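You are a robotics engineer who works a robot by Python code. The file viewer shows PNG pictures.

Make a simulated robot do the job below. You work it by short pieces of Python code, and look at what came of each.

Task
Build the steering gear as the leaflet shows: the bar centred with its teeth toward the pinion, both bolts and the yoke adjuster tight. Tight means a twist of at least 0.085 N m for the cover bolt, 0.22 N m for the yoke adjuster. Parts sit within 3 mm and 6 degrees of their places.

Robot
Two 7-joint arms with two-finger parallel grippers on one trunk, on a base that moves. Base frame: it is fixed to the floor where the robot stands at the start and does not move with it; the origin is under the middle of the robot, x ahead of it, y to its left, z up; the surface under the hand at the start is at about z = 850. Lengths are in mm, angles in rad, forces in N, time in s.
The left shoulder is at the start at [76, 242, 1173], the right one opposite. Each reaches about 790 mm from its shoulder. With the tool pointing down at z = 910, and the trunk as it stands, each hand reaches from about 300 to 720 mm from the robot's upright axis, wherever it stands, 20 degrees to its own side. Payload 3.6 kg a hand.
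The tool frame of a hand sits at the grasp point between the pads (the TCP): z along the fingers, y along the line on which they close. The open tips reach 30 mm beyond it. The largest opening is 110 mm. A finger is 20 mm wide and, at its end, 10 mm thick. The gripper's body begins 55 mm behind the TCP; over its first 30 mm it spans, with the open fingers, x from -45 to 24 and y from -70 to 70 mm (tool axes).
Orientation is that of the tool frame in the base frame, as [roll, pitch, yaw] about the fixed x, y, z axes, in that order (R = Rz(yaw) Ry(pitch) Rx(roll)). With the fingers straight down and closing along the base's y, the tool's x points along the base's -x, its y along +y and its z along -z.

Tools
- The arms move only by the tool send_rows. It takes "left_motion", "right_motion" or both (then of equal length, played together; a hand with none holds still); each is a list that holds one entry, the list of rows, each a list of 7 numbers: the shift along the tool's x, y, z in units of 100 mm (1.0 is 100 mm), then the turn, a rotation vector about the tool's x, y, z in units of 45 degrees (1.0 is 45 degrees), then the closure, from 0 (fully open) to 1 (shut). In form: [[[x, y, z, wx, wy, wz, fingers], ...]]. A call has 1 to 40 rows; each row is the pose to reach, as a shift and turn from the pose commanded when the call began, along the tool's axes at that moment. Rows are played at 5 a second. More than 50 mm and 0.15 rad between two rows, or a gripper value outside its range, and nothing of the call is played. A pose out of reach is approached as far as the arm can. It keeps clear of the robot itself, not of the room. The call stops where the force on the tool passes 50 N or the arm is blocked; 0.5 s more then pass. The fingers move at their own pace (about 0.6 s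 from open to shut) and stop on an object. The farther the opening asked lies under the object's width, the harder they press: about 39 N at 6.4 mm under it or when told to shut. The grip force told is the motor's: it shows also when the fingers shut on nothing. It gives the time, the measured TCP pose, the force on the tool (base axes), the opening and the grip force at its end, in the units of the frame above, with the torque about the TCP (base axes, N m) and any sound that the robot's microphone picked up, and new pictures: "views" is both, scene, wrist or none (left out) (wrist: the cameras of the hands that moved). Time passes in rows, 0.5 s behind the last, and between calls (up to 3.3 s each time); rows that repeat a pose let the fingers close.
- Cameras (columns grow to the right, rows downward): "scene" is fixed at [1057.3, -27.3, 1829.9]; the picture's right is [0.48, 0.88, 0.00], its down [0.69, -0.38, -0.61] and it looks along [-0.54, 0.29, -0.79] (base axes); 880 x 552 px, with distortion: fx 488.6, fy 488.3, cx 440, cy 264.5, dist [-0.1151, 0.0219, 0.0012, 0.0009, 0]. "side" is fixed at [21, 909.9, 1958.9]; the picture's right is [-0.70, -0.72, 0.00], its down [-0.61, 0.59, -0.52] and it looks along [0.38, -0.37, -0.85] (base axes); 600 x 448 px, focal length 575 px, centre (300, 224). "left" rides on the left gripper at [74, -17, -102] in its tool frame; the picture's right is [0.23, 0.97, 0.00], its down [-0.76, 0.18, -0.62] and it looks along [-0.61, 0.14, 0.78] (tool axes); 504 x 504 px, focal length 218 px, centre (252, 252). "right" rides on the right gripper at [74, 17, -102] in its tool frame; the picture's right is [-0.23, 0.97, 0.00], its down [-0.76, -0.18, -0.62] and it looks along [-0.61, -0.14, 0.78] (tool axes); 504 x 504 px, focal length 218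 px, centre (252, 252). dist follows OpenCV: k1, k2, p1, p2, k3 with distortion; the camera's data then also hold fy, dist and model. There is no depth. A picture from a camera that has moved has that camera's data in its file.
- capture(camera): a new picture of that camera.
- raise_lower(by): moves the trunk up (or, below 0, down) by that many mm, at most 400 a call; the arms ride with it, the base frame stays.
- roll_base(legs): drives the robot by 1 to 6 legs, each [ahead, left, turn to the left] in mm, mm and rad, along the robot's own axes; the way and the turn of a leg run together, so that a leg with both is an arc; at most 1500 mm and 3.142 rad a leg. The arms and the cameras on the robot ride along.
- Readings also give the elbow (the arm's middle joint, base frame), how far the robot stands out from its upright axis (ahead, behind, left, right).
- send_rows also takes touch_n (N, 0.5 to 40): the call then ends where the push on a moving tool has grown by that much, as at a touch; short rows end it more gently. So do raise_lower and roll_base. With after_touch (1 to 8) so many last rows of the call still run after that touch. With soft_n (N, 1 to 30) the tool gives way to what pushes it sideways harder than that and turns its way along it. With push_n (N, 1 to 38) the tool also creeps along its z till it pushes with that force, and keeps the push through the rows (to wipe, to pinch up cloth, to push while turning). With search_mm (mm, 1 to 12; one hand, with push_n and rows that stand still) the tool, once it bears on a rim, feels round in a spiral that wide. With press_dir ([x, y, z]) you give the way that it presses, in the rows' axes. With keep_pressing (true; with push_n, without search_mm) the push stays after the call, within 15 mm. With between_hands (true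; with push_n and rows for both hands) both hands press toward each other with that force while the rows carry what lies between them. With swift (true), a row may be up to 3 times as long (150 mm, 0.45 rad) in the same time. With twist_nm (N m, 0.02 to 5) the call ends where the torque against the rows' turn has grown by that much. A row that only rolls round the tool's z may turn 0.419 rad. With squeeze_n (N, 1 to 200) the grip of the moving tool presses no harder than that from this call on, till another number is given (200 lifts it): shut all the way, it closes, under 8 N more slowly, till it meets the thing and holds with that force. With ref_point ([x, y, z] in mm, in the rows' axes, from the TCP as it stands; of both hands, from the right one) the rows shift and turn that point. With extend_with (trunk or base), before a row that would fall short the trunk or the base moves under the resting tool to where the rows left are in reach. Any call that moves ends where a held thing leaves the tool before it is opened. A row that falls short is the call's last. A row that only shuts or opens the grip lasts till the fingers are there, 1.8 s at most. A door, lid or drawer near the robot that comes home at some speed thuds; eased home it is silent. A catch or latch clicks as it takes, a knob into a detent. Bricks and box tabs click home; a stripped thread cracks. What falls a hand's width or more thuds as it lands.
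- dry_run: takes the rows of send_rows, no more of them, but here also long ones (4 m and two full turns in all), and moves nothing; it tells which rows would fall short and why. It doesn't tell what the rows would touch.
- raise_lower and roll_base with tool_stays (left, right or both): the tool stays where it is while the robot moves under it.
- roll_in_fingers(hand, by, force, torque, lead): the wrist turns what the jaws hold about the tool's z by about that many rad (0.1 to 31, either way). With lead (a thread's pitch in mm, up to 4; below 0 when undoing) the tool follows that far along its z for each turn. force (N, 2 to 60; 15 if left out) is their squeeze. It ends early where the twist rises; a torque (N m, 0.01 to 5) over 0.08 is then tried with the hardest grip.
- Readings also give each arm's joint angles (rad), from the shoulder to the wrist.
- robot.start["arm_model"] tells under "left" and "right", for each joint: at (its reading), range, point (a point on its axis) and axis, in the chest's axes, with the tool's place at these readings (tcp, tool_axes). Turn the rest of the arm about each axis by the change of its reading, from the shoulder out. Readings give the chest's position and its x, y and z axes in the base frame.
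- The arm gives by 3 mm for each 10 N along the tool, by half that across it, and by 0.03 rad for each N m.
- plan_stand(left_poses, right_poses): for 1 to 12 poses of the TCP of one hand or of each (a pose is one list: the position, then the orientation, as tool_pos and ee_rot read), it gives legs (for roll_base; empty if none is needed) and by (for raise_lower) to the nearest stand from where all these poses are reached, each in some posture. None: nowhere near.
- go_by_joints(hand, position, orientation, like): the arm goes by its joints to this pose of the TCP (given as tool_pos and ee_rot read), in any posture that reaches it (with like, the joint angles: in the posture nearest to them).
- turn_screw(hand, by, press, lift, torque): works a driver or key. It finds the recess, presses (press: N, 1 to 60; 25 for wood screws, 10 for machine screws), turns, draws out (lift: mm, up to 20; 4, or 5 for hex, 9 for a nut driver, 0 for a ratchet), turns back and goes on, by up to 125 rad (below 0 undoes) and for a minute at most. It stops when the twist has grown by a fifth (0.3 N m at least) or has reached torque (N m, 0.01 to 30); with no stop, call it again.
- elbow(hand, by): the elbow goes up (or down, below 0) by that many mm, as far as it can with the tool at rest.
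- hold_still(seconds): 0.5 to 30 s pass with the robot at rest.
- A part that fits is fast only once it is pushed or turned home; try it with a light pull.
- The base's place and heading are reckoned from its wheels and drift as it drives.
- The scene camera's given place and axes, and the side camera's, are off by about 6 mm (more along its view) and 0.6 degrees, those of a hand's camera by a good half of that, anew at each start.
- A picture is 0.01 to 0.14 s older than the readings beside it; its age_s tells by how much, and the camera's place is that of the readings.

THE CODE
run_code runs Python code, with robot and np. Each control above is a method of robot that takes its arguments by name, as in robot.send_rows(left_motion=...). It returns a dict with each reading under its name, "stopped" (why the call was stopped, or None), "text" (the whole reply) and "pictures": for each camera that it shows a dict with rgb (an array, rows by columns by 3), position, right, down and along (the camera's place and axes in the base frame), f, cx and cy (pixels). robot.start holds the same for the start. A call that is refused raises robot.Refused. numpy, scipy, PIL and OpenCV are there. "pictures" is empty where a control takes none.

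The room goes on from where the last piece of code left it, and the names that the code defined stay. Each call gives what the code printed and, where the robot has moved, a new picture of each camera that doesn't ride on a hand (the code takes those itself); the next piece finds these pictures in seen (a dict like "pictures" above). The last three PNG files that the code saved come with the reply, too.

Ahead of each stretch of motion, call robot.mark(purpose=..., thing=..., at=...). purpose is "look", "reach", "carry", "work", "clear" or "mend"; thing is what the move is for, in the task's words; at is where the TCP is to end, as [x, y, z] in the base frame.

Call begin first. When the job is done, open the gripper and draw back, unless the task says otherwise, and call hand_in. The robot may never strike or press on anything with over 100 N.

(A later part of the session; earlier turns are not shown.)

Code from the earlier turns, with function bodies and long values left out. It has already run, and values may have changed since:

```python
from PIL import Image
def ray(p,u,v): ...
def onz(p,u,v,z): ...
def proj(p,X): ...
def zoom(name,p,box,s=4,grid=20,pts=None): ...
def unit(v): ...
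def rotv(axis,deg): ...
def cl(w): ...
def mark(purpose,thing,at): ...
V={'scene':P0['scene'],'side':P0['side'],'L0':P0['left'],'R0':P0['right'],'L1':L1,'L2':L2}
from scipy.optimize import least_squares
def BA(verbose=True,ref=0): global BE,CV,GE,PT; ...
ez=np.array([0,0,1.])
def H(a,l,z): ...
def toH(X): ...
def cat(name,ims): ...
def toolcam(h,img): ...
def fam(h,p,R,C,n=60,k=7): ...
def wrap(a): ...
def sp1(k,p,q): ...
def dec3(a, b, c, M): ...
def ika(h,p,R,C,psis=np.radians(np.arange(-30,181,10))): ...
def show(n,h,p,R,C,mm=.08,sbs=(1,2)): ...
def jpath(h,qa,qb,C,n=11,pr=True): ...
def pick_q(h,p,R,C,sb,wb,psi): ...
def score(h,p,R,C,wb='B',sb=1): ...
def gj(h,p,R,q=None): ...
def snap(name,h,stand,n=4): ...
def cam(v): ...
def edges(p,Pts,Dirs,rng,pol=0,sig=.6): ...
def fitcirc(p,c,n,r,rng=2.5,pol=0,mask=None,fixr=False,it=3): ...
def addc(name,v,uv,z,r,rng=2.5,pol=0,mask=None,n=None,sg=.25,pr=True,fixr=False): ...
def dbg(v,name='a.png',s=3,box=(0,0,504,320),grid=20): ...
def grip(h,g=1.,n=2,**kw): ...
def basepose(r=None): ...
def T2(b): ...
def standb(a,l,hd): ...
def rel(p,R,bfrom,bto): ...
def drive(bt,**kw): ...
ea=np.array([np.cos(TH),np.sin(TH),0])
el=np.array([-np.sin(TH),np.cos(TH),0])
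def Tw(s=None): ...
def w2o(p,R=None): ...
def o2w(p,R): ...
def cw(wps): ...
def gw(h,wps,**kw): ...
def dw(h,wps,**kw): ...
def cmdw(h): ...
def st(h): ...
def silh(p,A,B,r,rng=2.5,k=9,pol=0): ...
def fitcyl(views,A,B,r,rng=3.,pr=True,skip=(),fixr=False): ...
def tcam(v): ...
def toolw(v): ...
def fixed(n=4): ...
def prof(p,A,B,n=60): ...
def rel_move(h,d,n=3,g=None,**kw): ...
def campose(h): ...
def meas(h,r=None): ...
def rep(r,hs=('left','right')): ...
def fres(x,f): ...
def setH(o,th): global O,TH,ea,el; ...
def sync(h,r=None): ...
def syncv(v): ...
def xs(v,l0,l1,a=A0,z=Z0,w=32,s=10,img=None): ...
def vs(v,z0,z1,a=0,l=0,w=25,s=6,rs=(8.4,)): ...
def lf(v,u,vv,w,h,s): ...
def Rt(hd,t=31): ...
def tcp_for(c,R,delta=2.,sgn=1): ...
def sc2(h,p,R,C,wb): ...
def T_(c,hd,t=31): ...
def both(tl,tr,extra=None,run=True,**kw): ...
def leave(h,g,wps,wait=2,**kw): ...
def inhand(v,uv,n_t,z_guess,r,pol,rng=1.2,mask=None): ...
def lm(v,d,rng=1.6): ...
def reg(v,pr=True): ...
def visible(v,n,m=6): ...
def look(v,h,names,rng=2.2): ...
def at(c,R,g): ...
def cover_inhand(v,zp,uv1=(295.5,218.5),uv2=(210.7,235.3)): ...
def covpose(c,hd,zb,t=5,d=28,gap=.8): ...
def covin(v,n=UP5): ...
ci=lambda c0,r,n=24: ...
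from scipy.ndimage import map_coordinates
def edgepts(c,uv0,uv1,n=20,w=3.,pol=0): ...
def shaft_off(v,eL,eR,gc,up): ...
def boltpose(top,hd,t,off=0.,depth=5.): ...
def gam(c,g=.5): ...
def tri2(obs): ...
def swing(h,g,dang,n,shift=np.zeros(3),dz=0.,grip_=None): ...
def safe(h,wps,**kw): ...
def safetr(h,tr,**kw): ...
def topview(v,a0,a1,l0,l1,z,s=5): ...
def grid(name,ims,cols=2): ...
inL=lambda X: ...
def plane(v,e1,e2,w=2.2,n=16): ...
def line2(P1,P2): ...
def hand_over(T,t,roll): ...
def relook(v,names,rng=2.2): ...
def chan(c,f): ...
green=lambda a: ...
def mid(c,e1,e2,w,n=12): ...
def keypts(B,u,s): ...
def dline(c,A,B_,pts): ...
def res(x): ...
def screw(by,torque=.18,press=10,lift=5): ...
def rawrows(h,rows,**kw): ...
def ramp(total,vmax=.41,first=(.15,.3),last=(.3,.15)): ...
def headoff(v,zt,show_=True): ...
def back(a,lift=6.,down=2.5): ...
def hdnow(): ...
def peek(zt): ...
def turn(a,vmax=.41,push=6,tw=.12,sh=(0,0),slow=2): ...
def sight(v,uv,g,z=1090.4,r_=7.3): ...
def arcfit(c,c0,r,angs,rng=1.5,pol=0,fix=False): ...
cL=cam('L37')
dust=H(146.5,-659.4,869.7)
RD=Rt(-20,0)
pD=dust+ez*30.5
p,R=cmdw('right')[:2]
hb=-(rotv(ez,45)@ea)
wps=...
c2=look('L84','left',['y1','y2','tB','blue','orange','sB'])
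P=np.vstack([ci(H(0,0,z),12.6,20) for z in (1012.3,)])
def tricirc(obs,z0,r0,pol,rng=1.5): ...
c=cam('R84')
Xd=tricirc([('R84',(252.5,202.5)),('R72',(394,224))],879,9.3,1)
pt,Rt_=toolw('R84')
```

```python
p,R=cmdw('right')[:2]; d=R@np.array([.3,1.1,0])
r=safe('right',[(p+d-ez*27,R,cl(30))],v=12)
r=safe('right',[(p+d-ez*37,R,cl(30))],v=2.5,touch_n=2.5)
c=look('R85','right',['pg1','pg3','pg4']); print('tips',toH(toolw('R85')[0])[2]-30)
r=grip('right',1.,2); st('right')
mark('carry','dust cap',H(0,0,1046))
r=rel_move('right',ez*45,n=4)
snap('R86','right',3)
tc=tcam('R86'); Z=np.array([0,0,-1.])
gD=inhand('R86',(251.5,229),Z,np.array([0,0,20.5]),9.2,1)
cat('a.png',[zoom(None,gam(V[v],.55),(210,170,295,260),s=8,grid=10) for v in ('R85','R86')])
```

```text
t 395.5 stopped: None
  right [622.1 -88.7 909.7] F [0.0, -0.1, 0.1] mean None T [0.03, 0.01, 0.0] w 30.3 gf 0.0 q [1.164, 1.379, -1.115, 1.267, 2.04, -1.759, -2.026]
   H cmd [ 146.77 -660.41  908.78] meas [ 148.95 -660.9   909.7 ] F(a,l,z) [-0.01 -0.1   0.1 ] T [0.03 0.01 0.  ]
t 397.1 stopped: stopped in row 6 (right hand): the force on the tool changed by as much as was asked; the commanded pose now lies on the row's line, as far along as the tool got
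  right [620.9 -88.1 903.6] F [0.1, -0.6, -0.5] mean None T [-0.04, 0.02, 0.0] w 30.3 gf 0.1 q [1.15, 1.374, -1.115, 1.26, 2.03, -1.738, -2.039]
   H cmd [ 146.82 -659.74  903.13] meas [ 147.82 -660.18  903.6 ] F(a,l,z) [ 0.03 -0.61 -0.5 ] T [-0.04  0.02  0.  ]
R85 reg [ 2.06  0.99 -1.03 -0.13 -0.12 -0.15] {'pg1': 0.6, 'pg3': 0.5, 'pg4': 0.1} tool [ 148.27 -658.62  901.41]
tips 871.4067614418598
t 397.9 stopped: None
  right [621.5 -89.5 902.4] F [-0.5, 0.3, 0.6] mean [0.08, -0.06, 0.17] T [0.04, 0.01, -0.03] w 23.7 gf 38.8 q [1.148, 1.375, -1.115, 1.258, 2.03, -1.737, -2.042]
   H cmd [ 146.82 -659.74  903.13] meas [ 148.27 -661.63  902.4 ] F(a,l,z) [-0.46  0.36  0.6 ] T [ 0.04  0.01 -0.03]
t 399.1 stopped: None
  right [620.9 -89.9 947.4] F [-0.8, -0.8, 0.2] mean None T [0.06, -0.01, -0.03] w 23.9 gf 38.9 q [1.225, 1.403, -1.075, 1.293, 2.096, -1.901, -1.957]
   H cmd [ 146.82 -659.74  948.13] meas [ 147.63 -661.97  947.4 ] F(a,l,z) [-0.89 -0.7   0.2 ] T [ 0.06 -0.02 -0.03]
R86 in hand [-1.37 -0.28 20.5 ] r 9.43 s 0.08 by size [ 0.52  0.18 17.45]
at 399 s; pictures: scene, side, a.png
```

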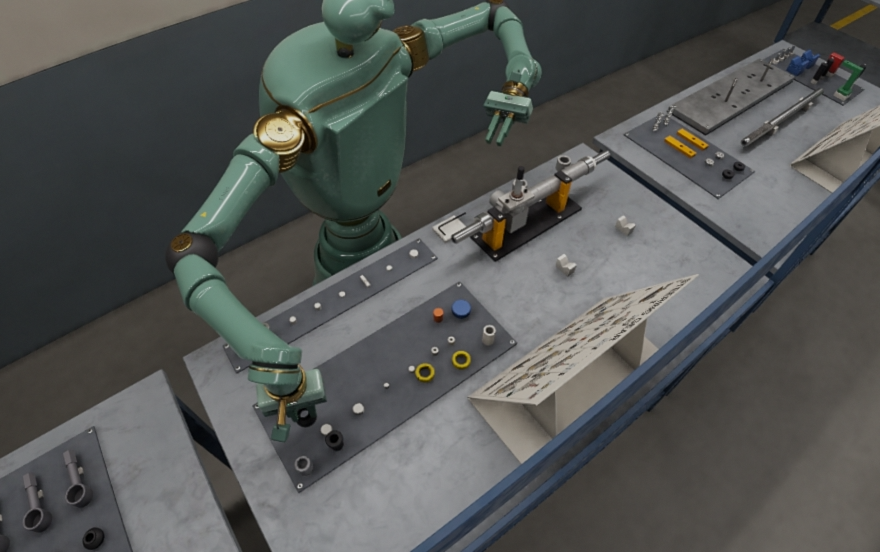

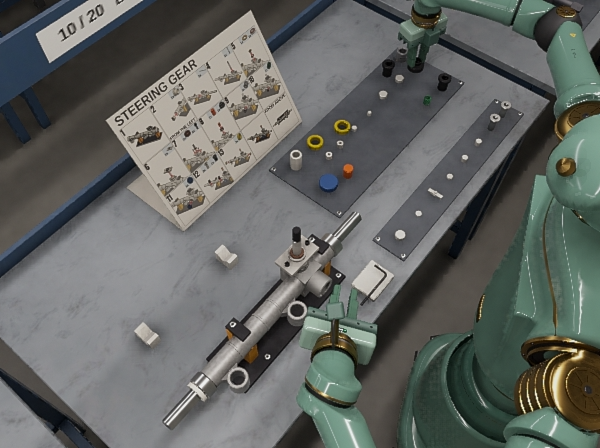

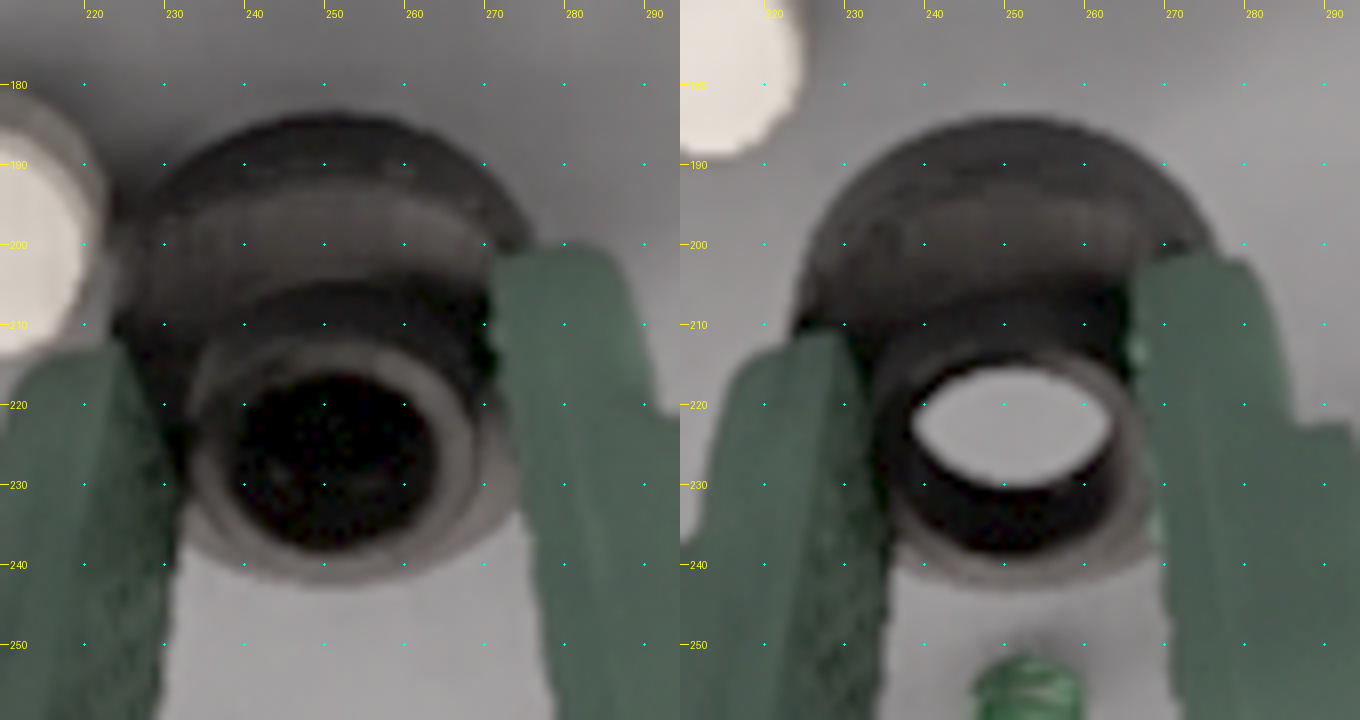

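```python
tc=tcam('R86'); Z=np.array([0,0,-1.])
def arcT(tc,c0,r,angs,rng=1.5,pol=0):
    g=tc['rgb'].astype(float).mean(2); pts=[]; s=np.arange(-rng,rng+.01,.05)
    for t in np.radians(angs):
        e=np.array([np.cos(t),np.sin(t),0]); uv=proj(tc,c0+(r+s)[:,None]*e); pr=map_coordinates(g,[uv[:,1],uv[:,0]],order=3); gr=np.gradient(pr); gr=np.abs(gr) if pol==0 else gr*pol
        pts.append(c0+(r+s[np.argmax(gr)])*e)
    pts=np.array(pts); f=lambda x: np.linalg.norm(pts[:,:2]-x[:2],axis=1)-x[2]
    x=least_squares(f,np.r_[c0[:2],r],loss='soft_l1',f_scale=.15).x; return np.r_[x[:2],c0[2]],round(x[2],2),round(np.std(f(x)),2)
print(arcT(tc,np.array([-1,-.3,47.9]),20.5,np.arange(-60,75,8),pol=1), arcT(tc,np.array([-1,-.3,30.3]),20.5,np.arange(160,225,8),pol=1))
gD=np.array([-1.0,-.35,47.9]); RD2=Rt(55,0); pA=at(H(.3,.5,1096),RD2,gD)
r=safe('right',[(H(120,-520,1040),Rt(-5,0),1),(H(30,-190,1160),Rt(40,0),1),(pA+ez*20-el*25,RD2,1),(pA+ez*10,RD2,1),(pA,RD2,1)],v=34,w=.11,blend=60)
c=look('R87','right',['fA','fD','fB','clR','ear1']); pt,Rt_=toolw('R87'); print(toH(pt+Rt_@gD))
c2=look('L87','left',['y1','y2','blue','orange','tB','sB'])
P=np.vstack([ci(pt+Rt_@gD,20.5,24),ci(H(.3,.5,1090.4),7.3,12),ci(H(.2,.3,1059),8.6,12)])
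cat('a.png',[zoom(None,gam(c,.6),(205,150,300,260),s=8,grid=10,pts=proj(c,P)),zoom(None,gam(c2,.8),(70,30,180,150),s=7,grid=20,pts=proj(c2,P))])
```

```text
(array([-2.79, -0.72, 47.9 ]), np.float64(20.98), np.float64(0.04)) (array([ 1.36,  0.03, 30.3 ]), np.float64(22.7), np.float64(0.27))
t 404.7 stopped: None
  right [ 406.7  553.2 1139.8] F [0.3, -0.2, -0.6] mean None T [-0.03, 0.01, -0.03] w 23.9 gf 39.2 q [1.922, -0.133, -1.295, 0.948, 2.503, -2.414, -1.716]
   H cmd [   1.16    1.12 1143.9 ] meas [   2.88    0.23 1139.8 ] F(a,l,z) [ 0.27 -0.23 -0.6 ] T [-0.03  0.01 -0.03]
R87 reg [ 1.21  0.37  0.43  0.   -0.02  0.06] {'fA': 1.7, 'fD': 0.1, 'fB': 0.2, 'clR': 0.3, 'ear1': 0.2} tool [   1.59    0.65 1139.18]
[   0.84   -0.04 1091.28]
L87 reg [-0.12  0.08 -0.26  0.01  0.02 -0.02] {'y1': 0.2, 'y2': 0.2, 'blue': 0.2, 'orange': 0.2, 'tB': 0.1, 'sB': 0.2} tool [-143.69   54.95 1077.34]
at 405 s; pictures: scene, side, a.png
```

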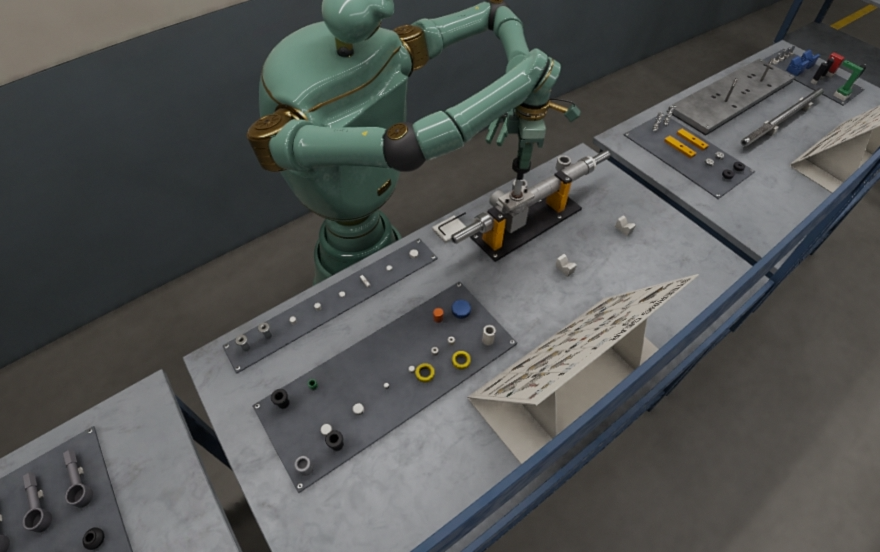

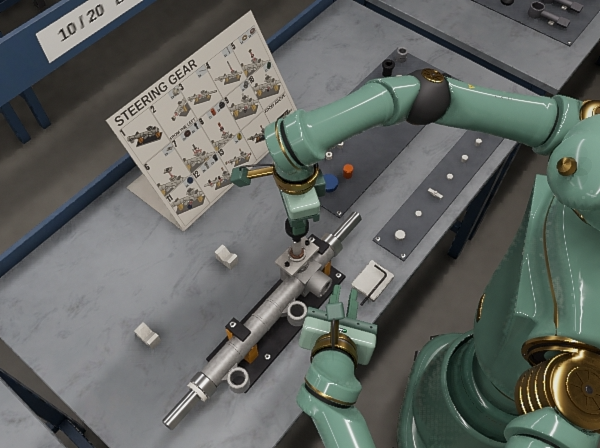

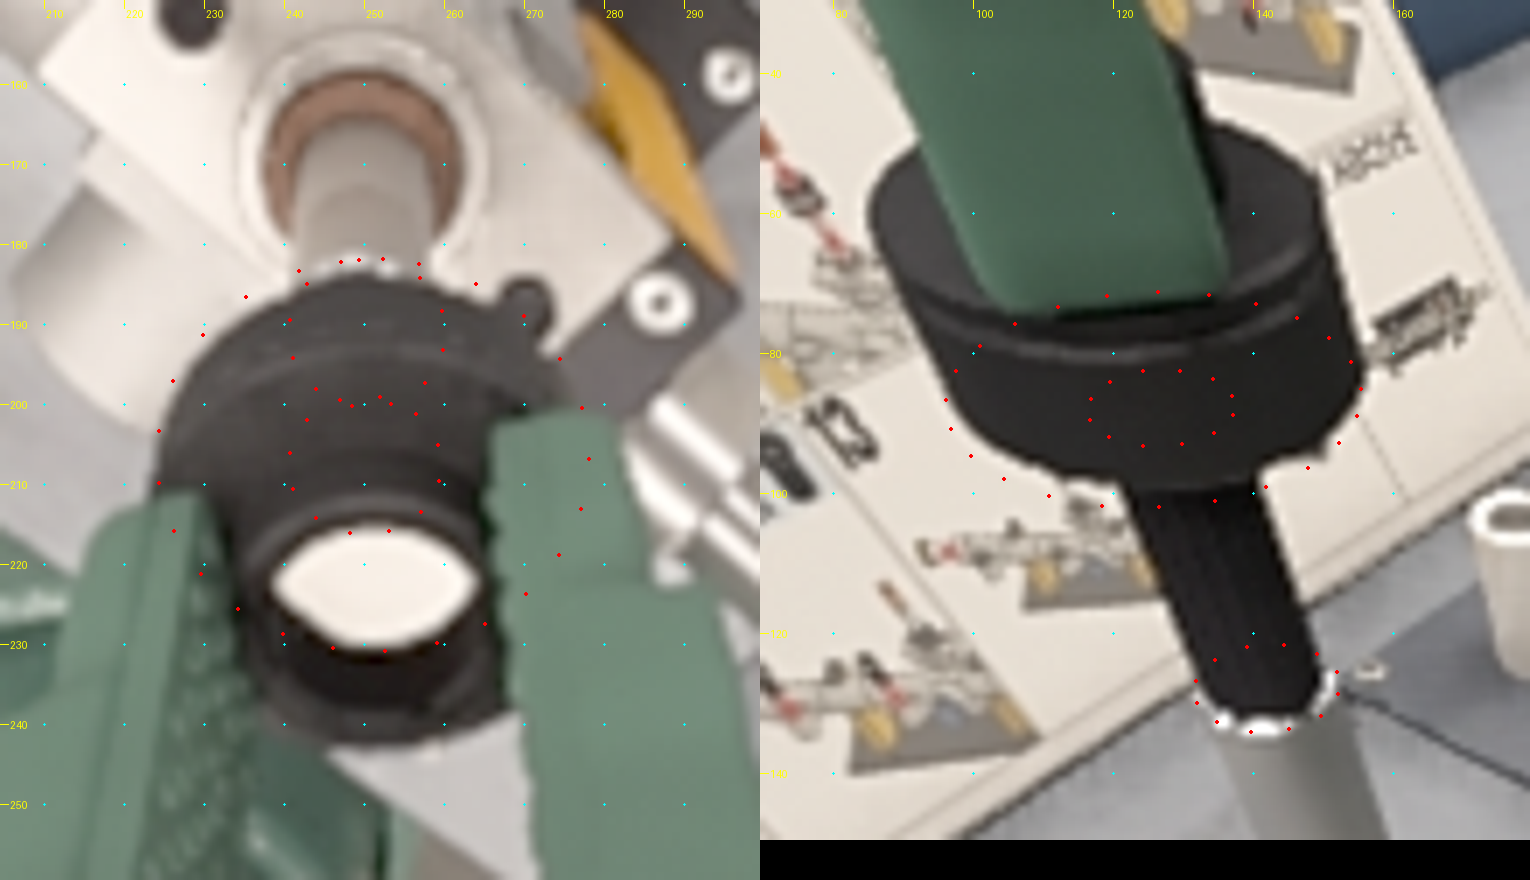

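```python
gD=np.array([-1.7,-.5,45.7]); pt,Rt_=toolw('R87'); sb=pt+Rt_@gD; print(toH(sb))
p,R=cmdw('right')[:2]; d=H(.3,.6,0)-sb; d[2]=0; d2=H(-.2,.6,0)-sb; d2[2]=0
r=safe('right',[(p+d-ez*3,R,1),(p+d-ez*45,R,1),(p+d2-ez*82,R,1)],v=5,blend=2,touch_n=4)
c=look('R88','right',['fD','fB','clR','ear1']); pt,Rt_=toolw('R88'); print(toH(pt+Rt_@gD))
c2=look('L88','left',['y1','y2','blue','orange','tB','sB'])
P=np.vstack([ci(pt+Rt_@gD,20.5,24)])
cat('a.png',[zoom(None,gam(c,.6),(190,150,310,290),s=6,grid=10,pts=proj(c,P)),zoom(None,gam(c2,.8),(90,60,210,210),s=5.6,grid=20,pts=proj(c2,P))])
```

```text
[   0.31   -0.52 1093.48]
t 406.5 stopped: stopped in row 6 (right hand): the force on the tool changed by as much as was asked; the commanded pose now lies on the row's line, as far along as the tool got
  right [ 404.3  553.1 1124.8] F [0.0, -0.3, 0.5] mean None T [0.02, 0.01, 0.01] w 23.9 gf 39.8 q [1.885, -0.122, -1.293, 0.984, 2.459, -2.388, -1.716]
   H cmd [   0.22    0.22 1124.24] meas [   0.48    0.38 1124.8 ] F(a,l,z) [-0.04 -0.3   0.5 ] T [0.02 0.01 0.01]
R88 reg [ 0.59  0.75 -0.17  0.12 -0.01  0.04] {'fD': 0.2, 'fB': 0.1, 'clR': 0.3, 'ear1': 0.0} tool [   0.69    0.91 1123.39]
[  -0.57   -0.21 1077.69]
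L88 reg [-0.33  0.29 -0.27  0.02  0.01 -0.04] {'y1': 0.2, 'y2': 0.2, 'blue': 0.2, 'orange': 0.2, 'tB': 0.1, 'sB': 0.2} tool [-143.86   55.19 1077.44]
at 406 s; pictures: scene, side, a.png
```

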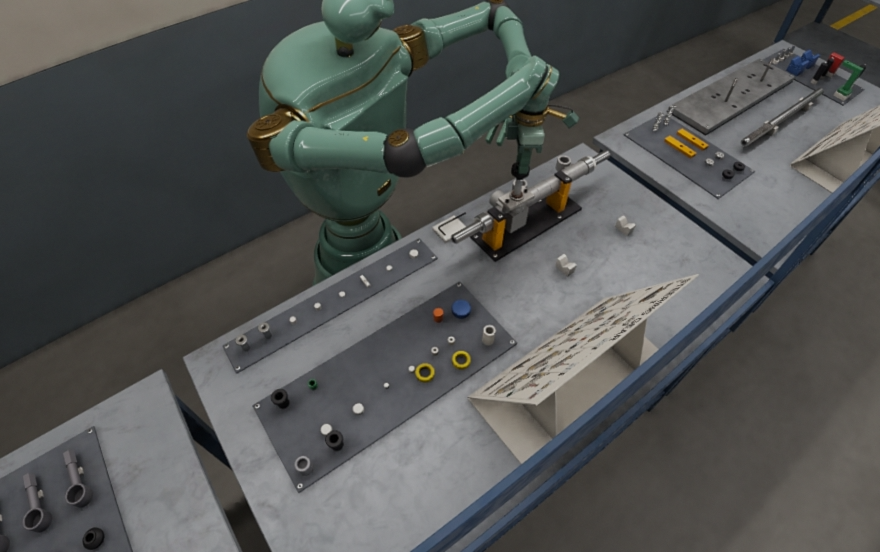

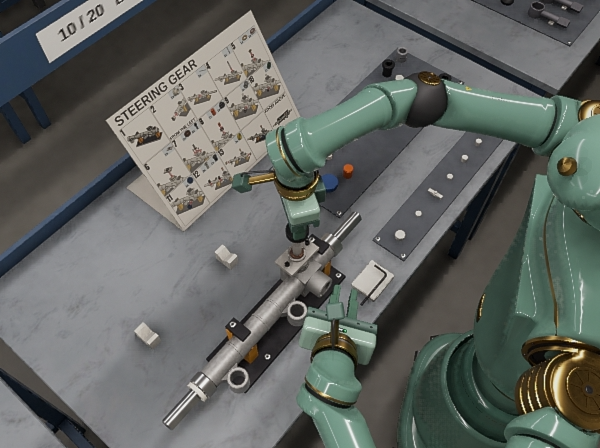

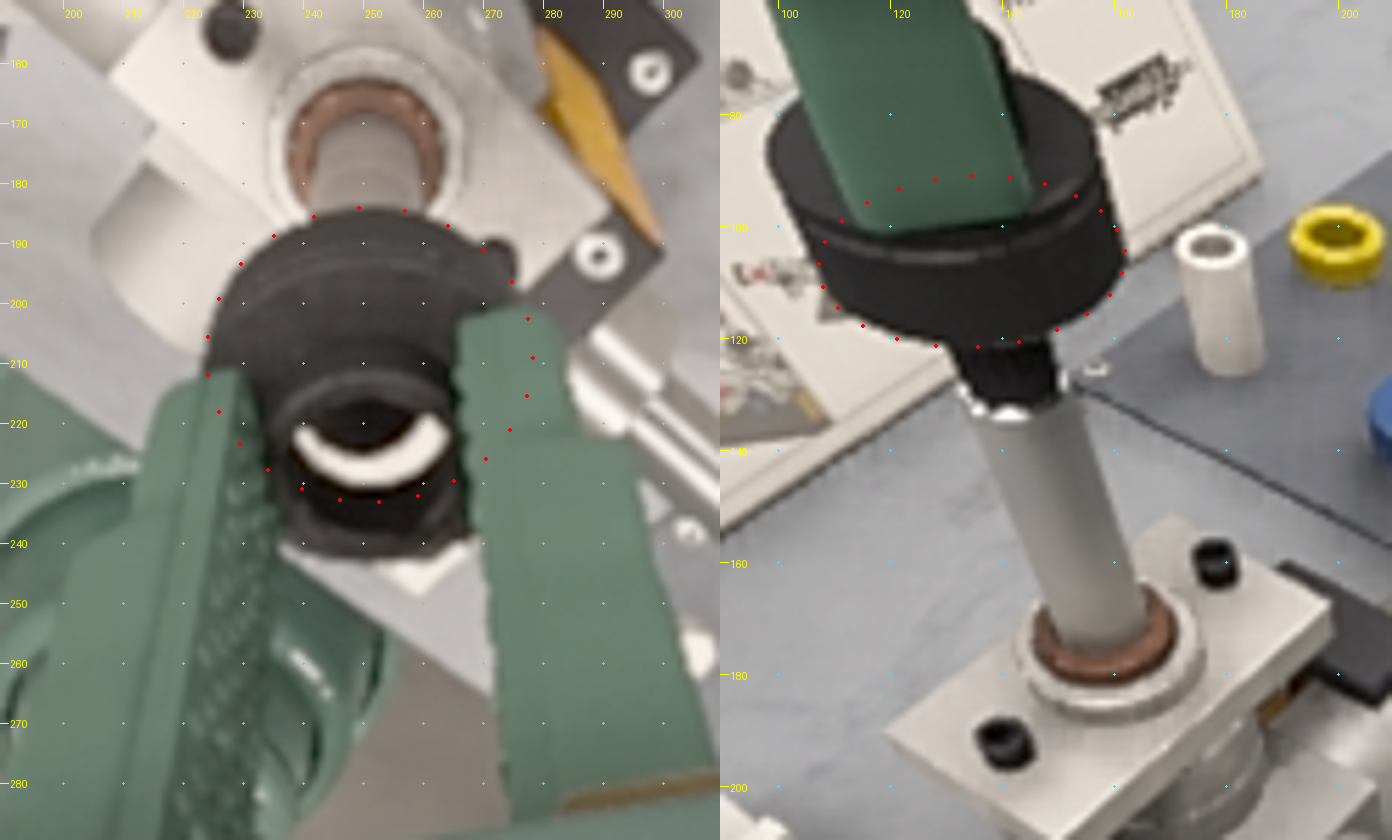

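```python
p,R=cmdw('right')[:2]; d=R@np.array([1.0,-.3,0]); pt,Rt_=toolw('R88'); sb=pt+Rt_@gD; d2=H(-.2,.6,0)-sb; d2[2]=0; print(toH(H(0,0,0)+d),toH(H(0,0,0)+d2))
r=safe('right',[(p+d+ez*.3,R,1),(p+d-ez*25,R,1),(p+d2-ez*66,R,1)],v=4,blend=.5,touch_n=5)
c=look('R89','right',['fD','fB','clR','ear1']); pt,Rt_=toolw('R89'); print(toH(pt+Rt_@gD))
c2=look('L89','left',['y1','y2','blue','orange','tB','sB'])
P=np.vstack([ci(pt+Rt_@gD,20.5,24)])
cat('a.png',[zoom(None,gam(c,.6),(190,150,310,290),s=6,grid=10,pts=proj(c,P)),zoom(None,gam(c2,.8),(90,60,210,210),s=5.6,grid=20,pts=proj(c2,P))])
```

```text
[ 0.33  0.99 -0.  ] [0.37 0.81 0.  ]
t 410.2 stopped: stopped in row 16 (right hand): the force on the tool changed by as much as was asked; the commanded pose now lies on the row's line, as far along as the tool got
  right [ 404.5  553.9 1073.5] F [0.1, 1.3, -0.6] mean None T [0.05, 0.02, 0.0] w 23.9 gf 38.8 q [1.763, -0.098, -1.293, 1.07, 2.314, -2.309, -1.738]
   H cmd [  -0.01    1.46 1072.79] meas [   0.76    1.16 1073.5 ] F(a,l,z) [ 0.26  1.28 -0.6 ] T [0.05 0.01 0.  ]
R89 reg [ 1.39  0.09 -0.05  0.04 -0.06  0.09] {'fD': 0.2, 'fB': 0.1, 'clR': 0.4, 'ear1': 0.2} tool [   0.8     1.66 1071.94]
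[  -0.49    0.55 1026.23]
L89 reg [-0.02 -0.05 -0.22  0.    0.04 -0.01] {'y1': 0.2, 'y2': 0.2, 'blue': 0.2, 'orange': 0.3, 'tB': 0.1, 'sB': 0.2} tool [-143.5    54.97 1077.39]
at 410 s; pictures: scene, side, a.png
```

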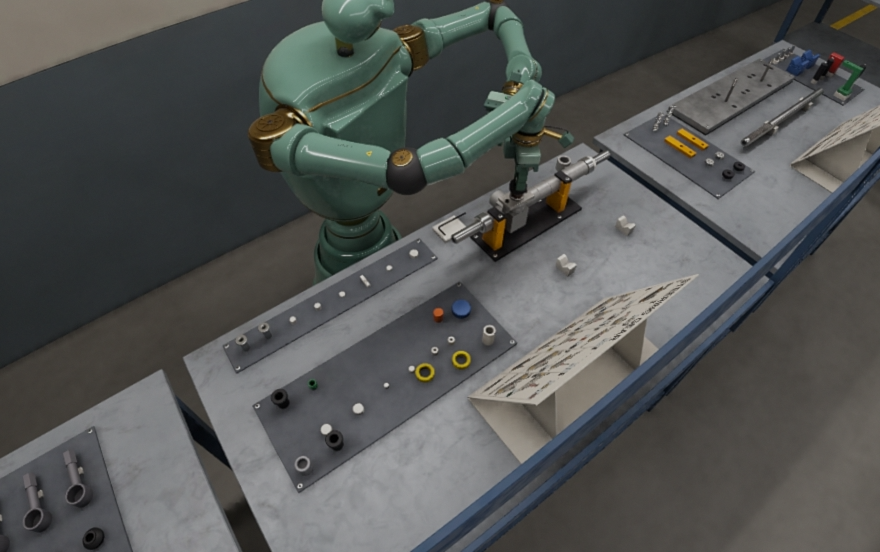

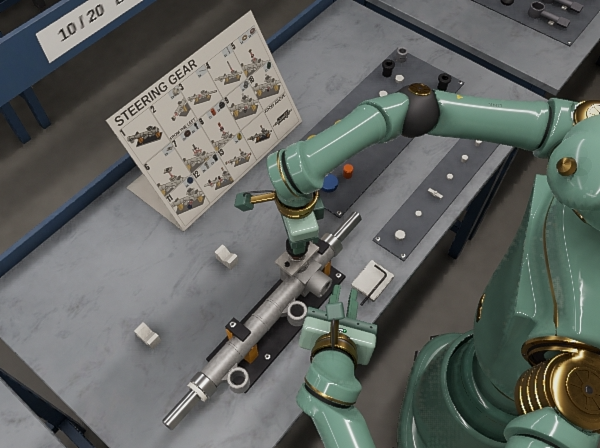

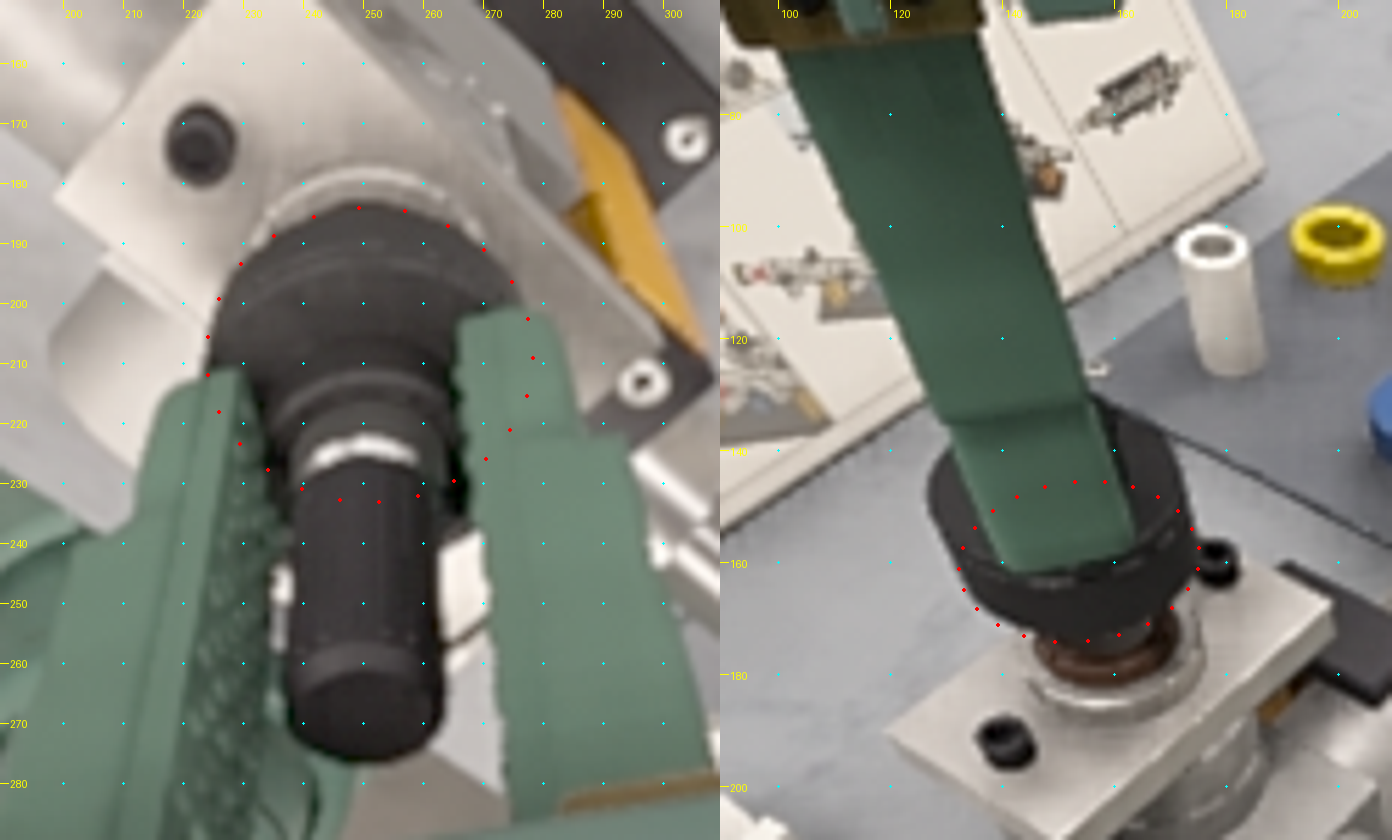

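```python
p,R=cmdw('right')[:2]; d=.1*ea+.35*el
mark('work','dust cap',p-ez*26)
r=safe('right',[(p+d-ez*1.5,R,1),(p+d-ez*33,R,1)],v=2.6,blend=.5,touch_n=15); print([l for l in r['text'].split('\n') if 'heard' in l])
c=look('R90','right',['fD','fB','clR','ear1']); pt,Rt_=toolw('R90'); print(toH(pt+Rt_@gD))
c2=look('L90','left',['y1','y2','blue','orange','tB','sB'])
P=np.vstack([ci(H(-.2,.6,1000.3),20.5,24)])
cat('a.png',[zoom(None,gam(c,.6),(190,150,310,290),s=6,grid=10,pts=proj(c,P)),zoom(None,gam(c2,.8),(115,130,205,210),s=9,grid=20,pts=proj(c2,P))])
```

```text
t 413.8 stopped: stopped in row 15 (right hand): the force on the tool changed by as much as was asked; the commanded pose now lies on the row's line, as far along as the tool got
  right [ 405.4  554.1 1048.7] F [-2.7, 0.4, 0.9] mean None T [0.0, -0.01, -0.01] w 23.9 gf 38.8 q [1.705, -0.093, -1.295, 1.091, 2.239, -2.272, -1.761]
   | heard: snap
   H cmd [   0.92    1.39 1048.31] meas [   1.68    1.26 1048.7 ] F(a,l,z) [-2.63  0.72  0.9 ] T [-0.   -0.01 -0.01]
['heard: snap']
R90 reg [ 1.27  0.22  0.26  0.1  -0.06  0.06] {'fD': 0.2, 'fB': 0.1, 'clR': 0.3, 'ear1': 0.2} tool [   0.8     2.3  1048.01]
[  -0.38    1.19 1002.31]
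L90 reg [-0.1   0.34 -0.57  0.    0.01 -0.04] {'y1': 0.3, 'y2': 0.3, 'blue': 0.1, 'orange': 0.1, 'tB': 0.2, 'sB': 0.5} tool [-144.09   55.14 1077.36]
at 414 s; pictures: scene, side, a.png
```

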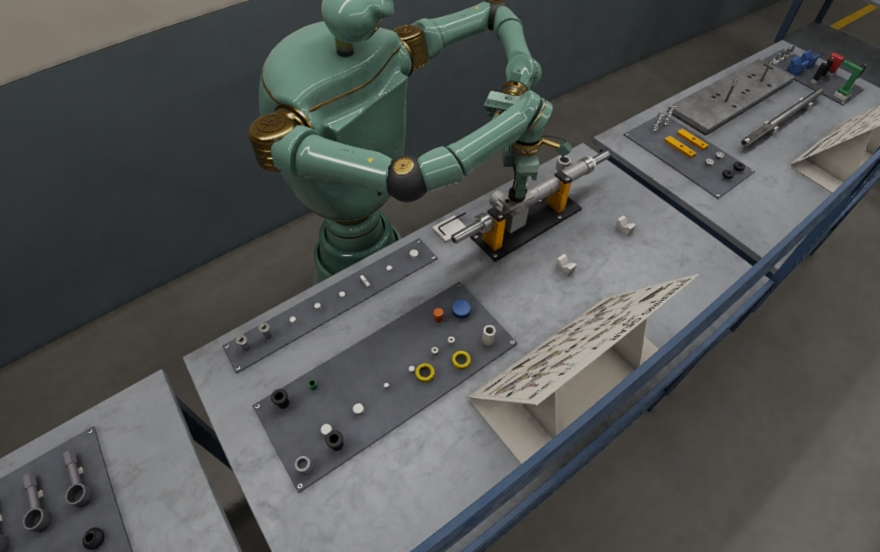

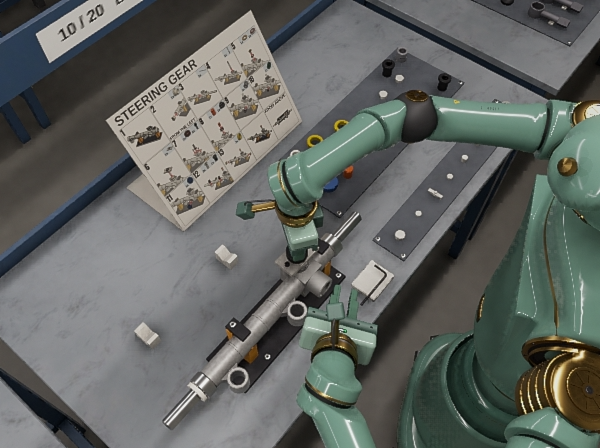

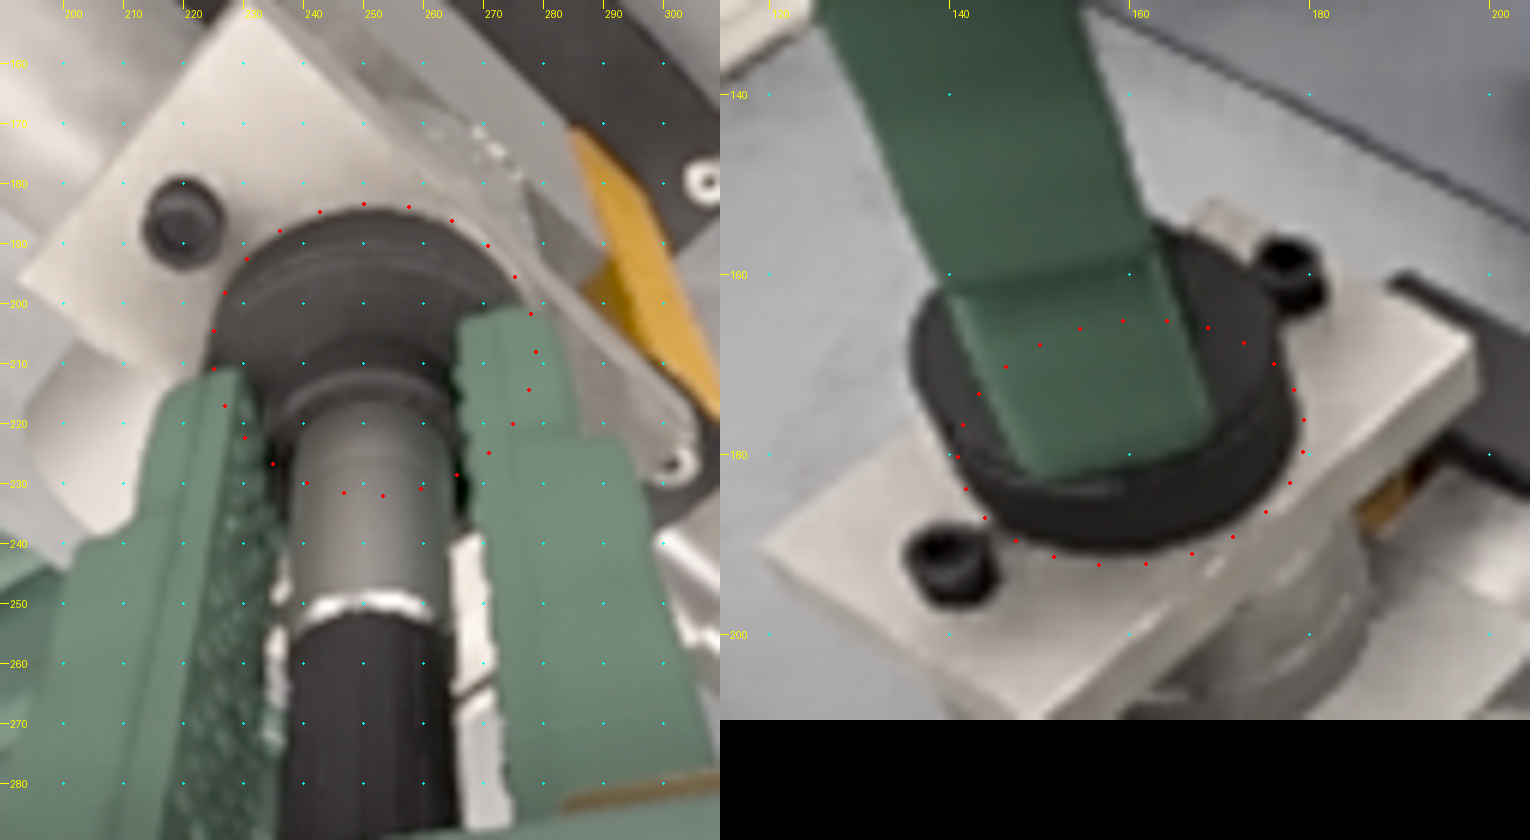

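```python
r=rel_move('right',ez*1.8-ea*.35,n=2,hold=2)
c=cam('R31'); 
for v in ['R25','R26','R17','R18']:
    try:
        c=cam(v); p1,rr,s=fitcirc(c,PT['orange'],ez,11,1.6,-1); print(v,toH(p1),rr,s)
    except Exception as e: print(v,e)
cat('a.png',[zoom(None,gam(cam('R25'),.8),(295,200,350,260),s=10,grid=10),zoom(None,gam(cam('L36'),.8),(165,100,205,145),s=13,grid=10),zoom(None,gam(cam('R18'),.8),(60,0,170,70),s=6,grid=10)])
```

```text
t 414.7 stopped: None
  right [ 405.4  554.1 1048.7] F [0.1, 1.8, -1.7] mean [-0.28, 1.31, -0.83] T [0.03, 0.0, -0.01] w 23.9 gf 39.4 q [1.705, -0.091, -1.295, 1.098, 2.239, -2.272, -1.758]
   H cmd [   0.57    1.39 1050.11] meas [   1.68    1.26 1048.7 ] F(a,l,z) [ 0.32  1.77 -1.7 ] T [ 0.03 -0.   -0.01]
R25 [  93.1  -300.99  883.49] 10.926942229972582 0.216104022032788
R26 [  93.19 -301.09  883.49] 11.006767267588456 0.21762794352898365
R17 [  93.05 -301.15  883.49] 11.172140839871938 0.21299321513871927
R18 [  93.22 -300.89  883.49] 10.557862407125542 0.10032217430584814
at 415 s; pictures: scene, side, a.png
```

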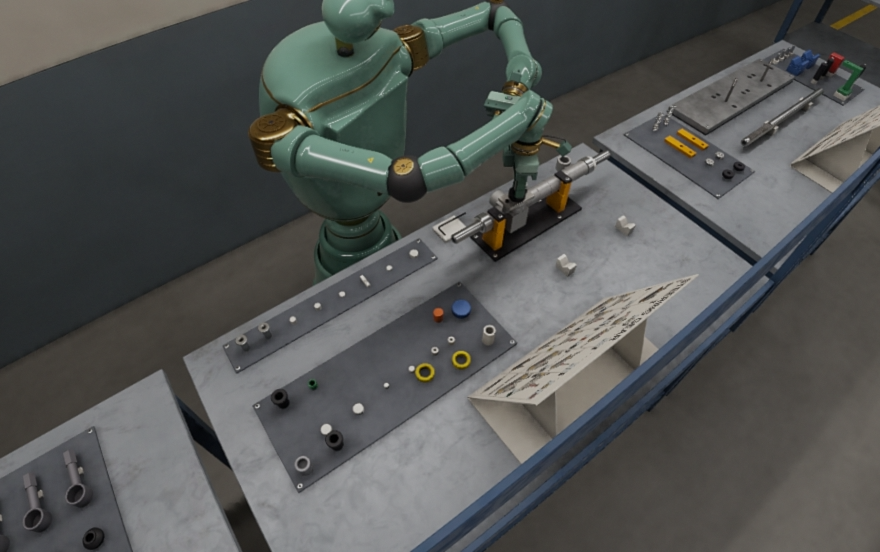

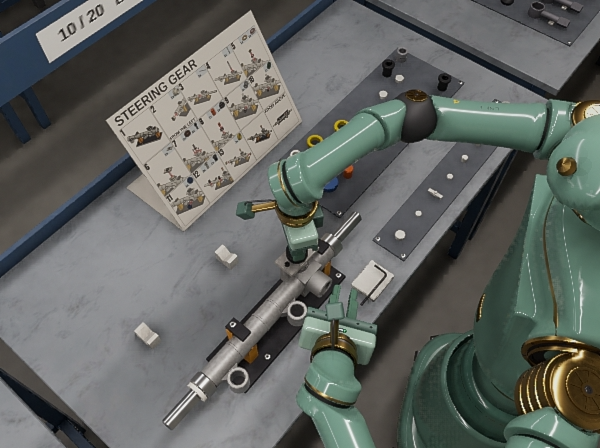

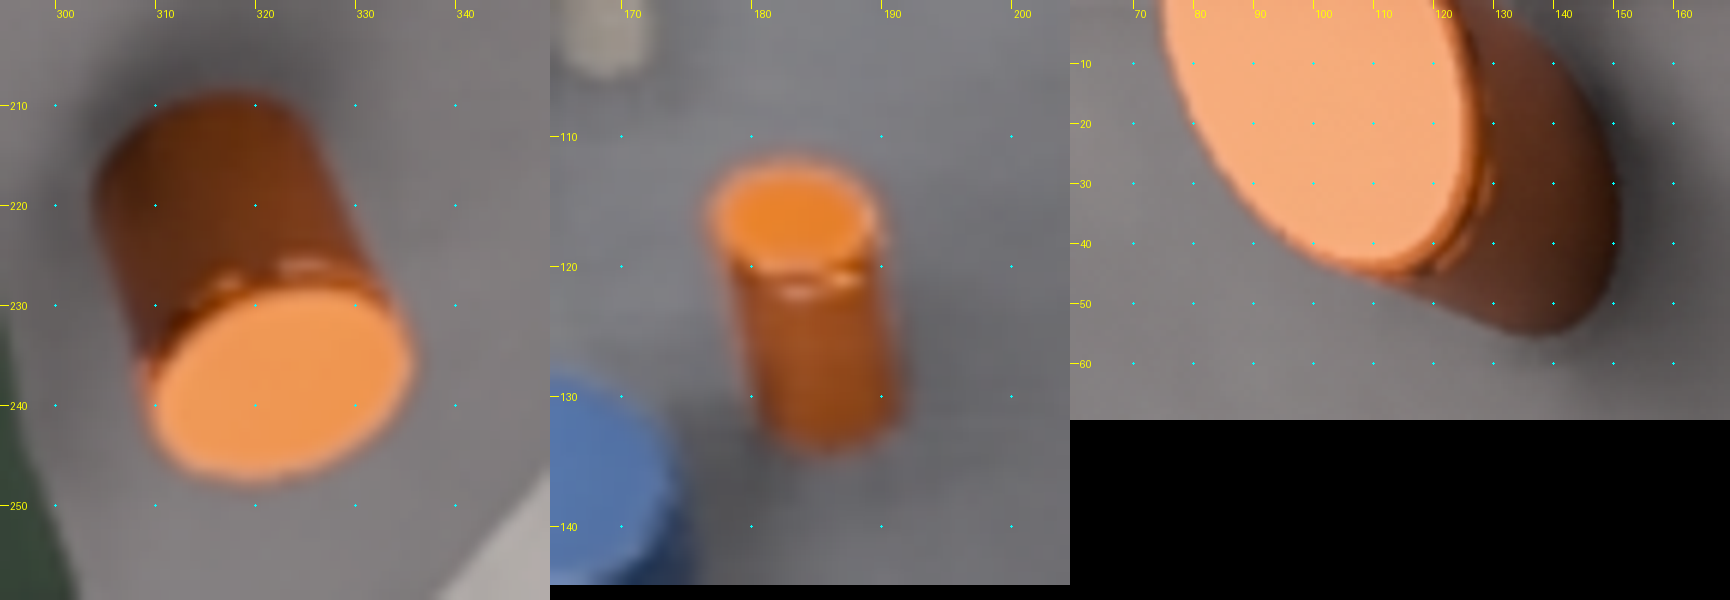

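```python
r=rel_move('right',ez*1.4,n=1,hold=2); fz=[l for l in r['text'].split('\n') if 'right_mean' in l]; print(fz)
if r['right_force'][2]<-2:
    p,R=cmdw('right')[:2]; hb=-(rotv(ez,55)@ea); org=H(93.15,-301.05,883.5); RO=Rt(25,0); pO=org+ez*(30-15)
    wps=[(p+ez*12+hb*2,R,cl(32)),(p+ez*22+hb*38,R,cl(32)),(H(5,-130,1070),Rt(45,0),cl(31)),(H(88,-285,985),RO,cl(30)),(pO+ez*32,RO,cl(30))]
    mark('reach','orange cap',pO)
    r=safetr('right',leave('right',cl(32),wps,wait=2,v=34,w=.13,blend=30))
    c=look('R91','right',['pg1','pg2','y1','y2','blue','orange','p2','tA']); c2=look('L91','left',['y1','y2','tB','blue','sB'])
    pt,Rt_=toolw('R91'); p1,rr,s=fitcirc(c,org,ez,11,1.6,-1); print(Rt_.T@(p1-pt),rr,s)
    cat('a.png',[zoom(None,gam(c,.8),(190,130,320,270),s=5,grid=10),zoom(None,gam(c2,.8),(100,70,205,210),s=6,grid=20)])
```

```text
t 415.4 stopped: None
  right [ 405.4  554.1 1048.8] F [-0.4, 0.1, -6.9] mean [-0.74, 1.17, -7.03] T [0.02, -0.03, 0.06] w 23.9 gf 39.6 q [1.707, -0.091, -1.295, 1.098, 2.241, -2.272, -1.756]
   H cmd [   0.57    1.39 1051.51] meas [   1.68    1.26 1048.8 ] F(a,l,z) [-0.38  0.15 -6.9 ] T [ 0.02 -0.03  0.06]
['right_mean force: [-0.74, 1.17, -7.03]']
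t 420.7 stopped: None
  right [529.6 264.2 928.9] F [-0.6, 0.1, -0.9] mean None T [0.01, -0.02, 0.0] w 30.5 gf 0.0 q [1.361, 0.826, -1.239, 1.735, 2.026, -2.051, -1.679]
   H cmd [  93.15 -301.05  930.5 ] meas [  94.42 -300.18  928.9 ] F(a,l,z) [-0.58  0.17 -0.9 ] T [ 0.01 -0.02  0.  ]
R91 reg [ 1.8  -0.12 -0.37  0.16 -0.05  0.05] {'pg2': 1.8, 'y2': 0.4, 'blue': 0.5, 'orange': 1.8} tool [  94.49 -299.56  928.18]
L91 reg [-0.29  0.07 -0.31  0.01  0.02  0.  ] {'y1': 0.3, 'y2': 0.4, 'tB': 0.2, 'blue': 0.5, 'sB': 0.2} tool [-143.77   54.68 1077.39]
[-2.14  1.31 44.68] 11.635488333607793 0.2875648026501961
at 421 s; pictures: scene, side, a.png
```

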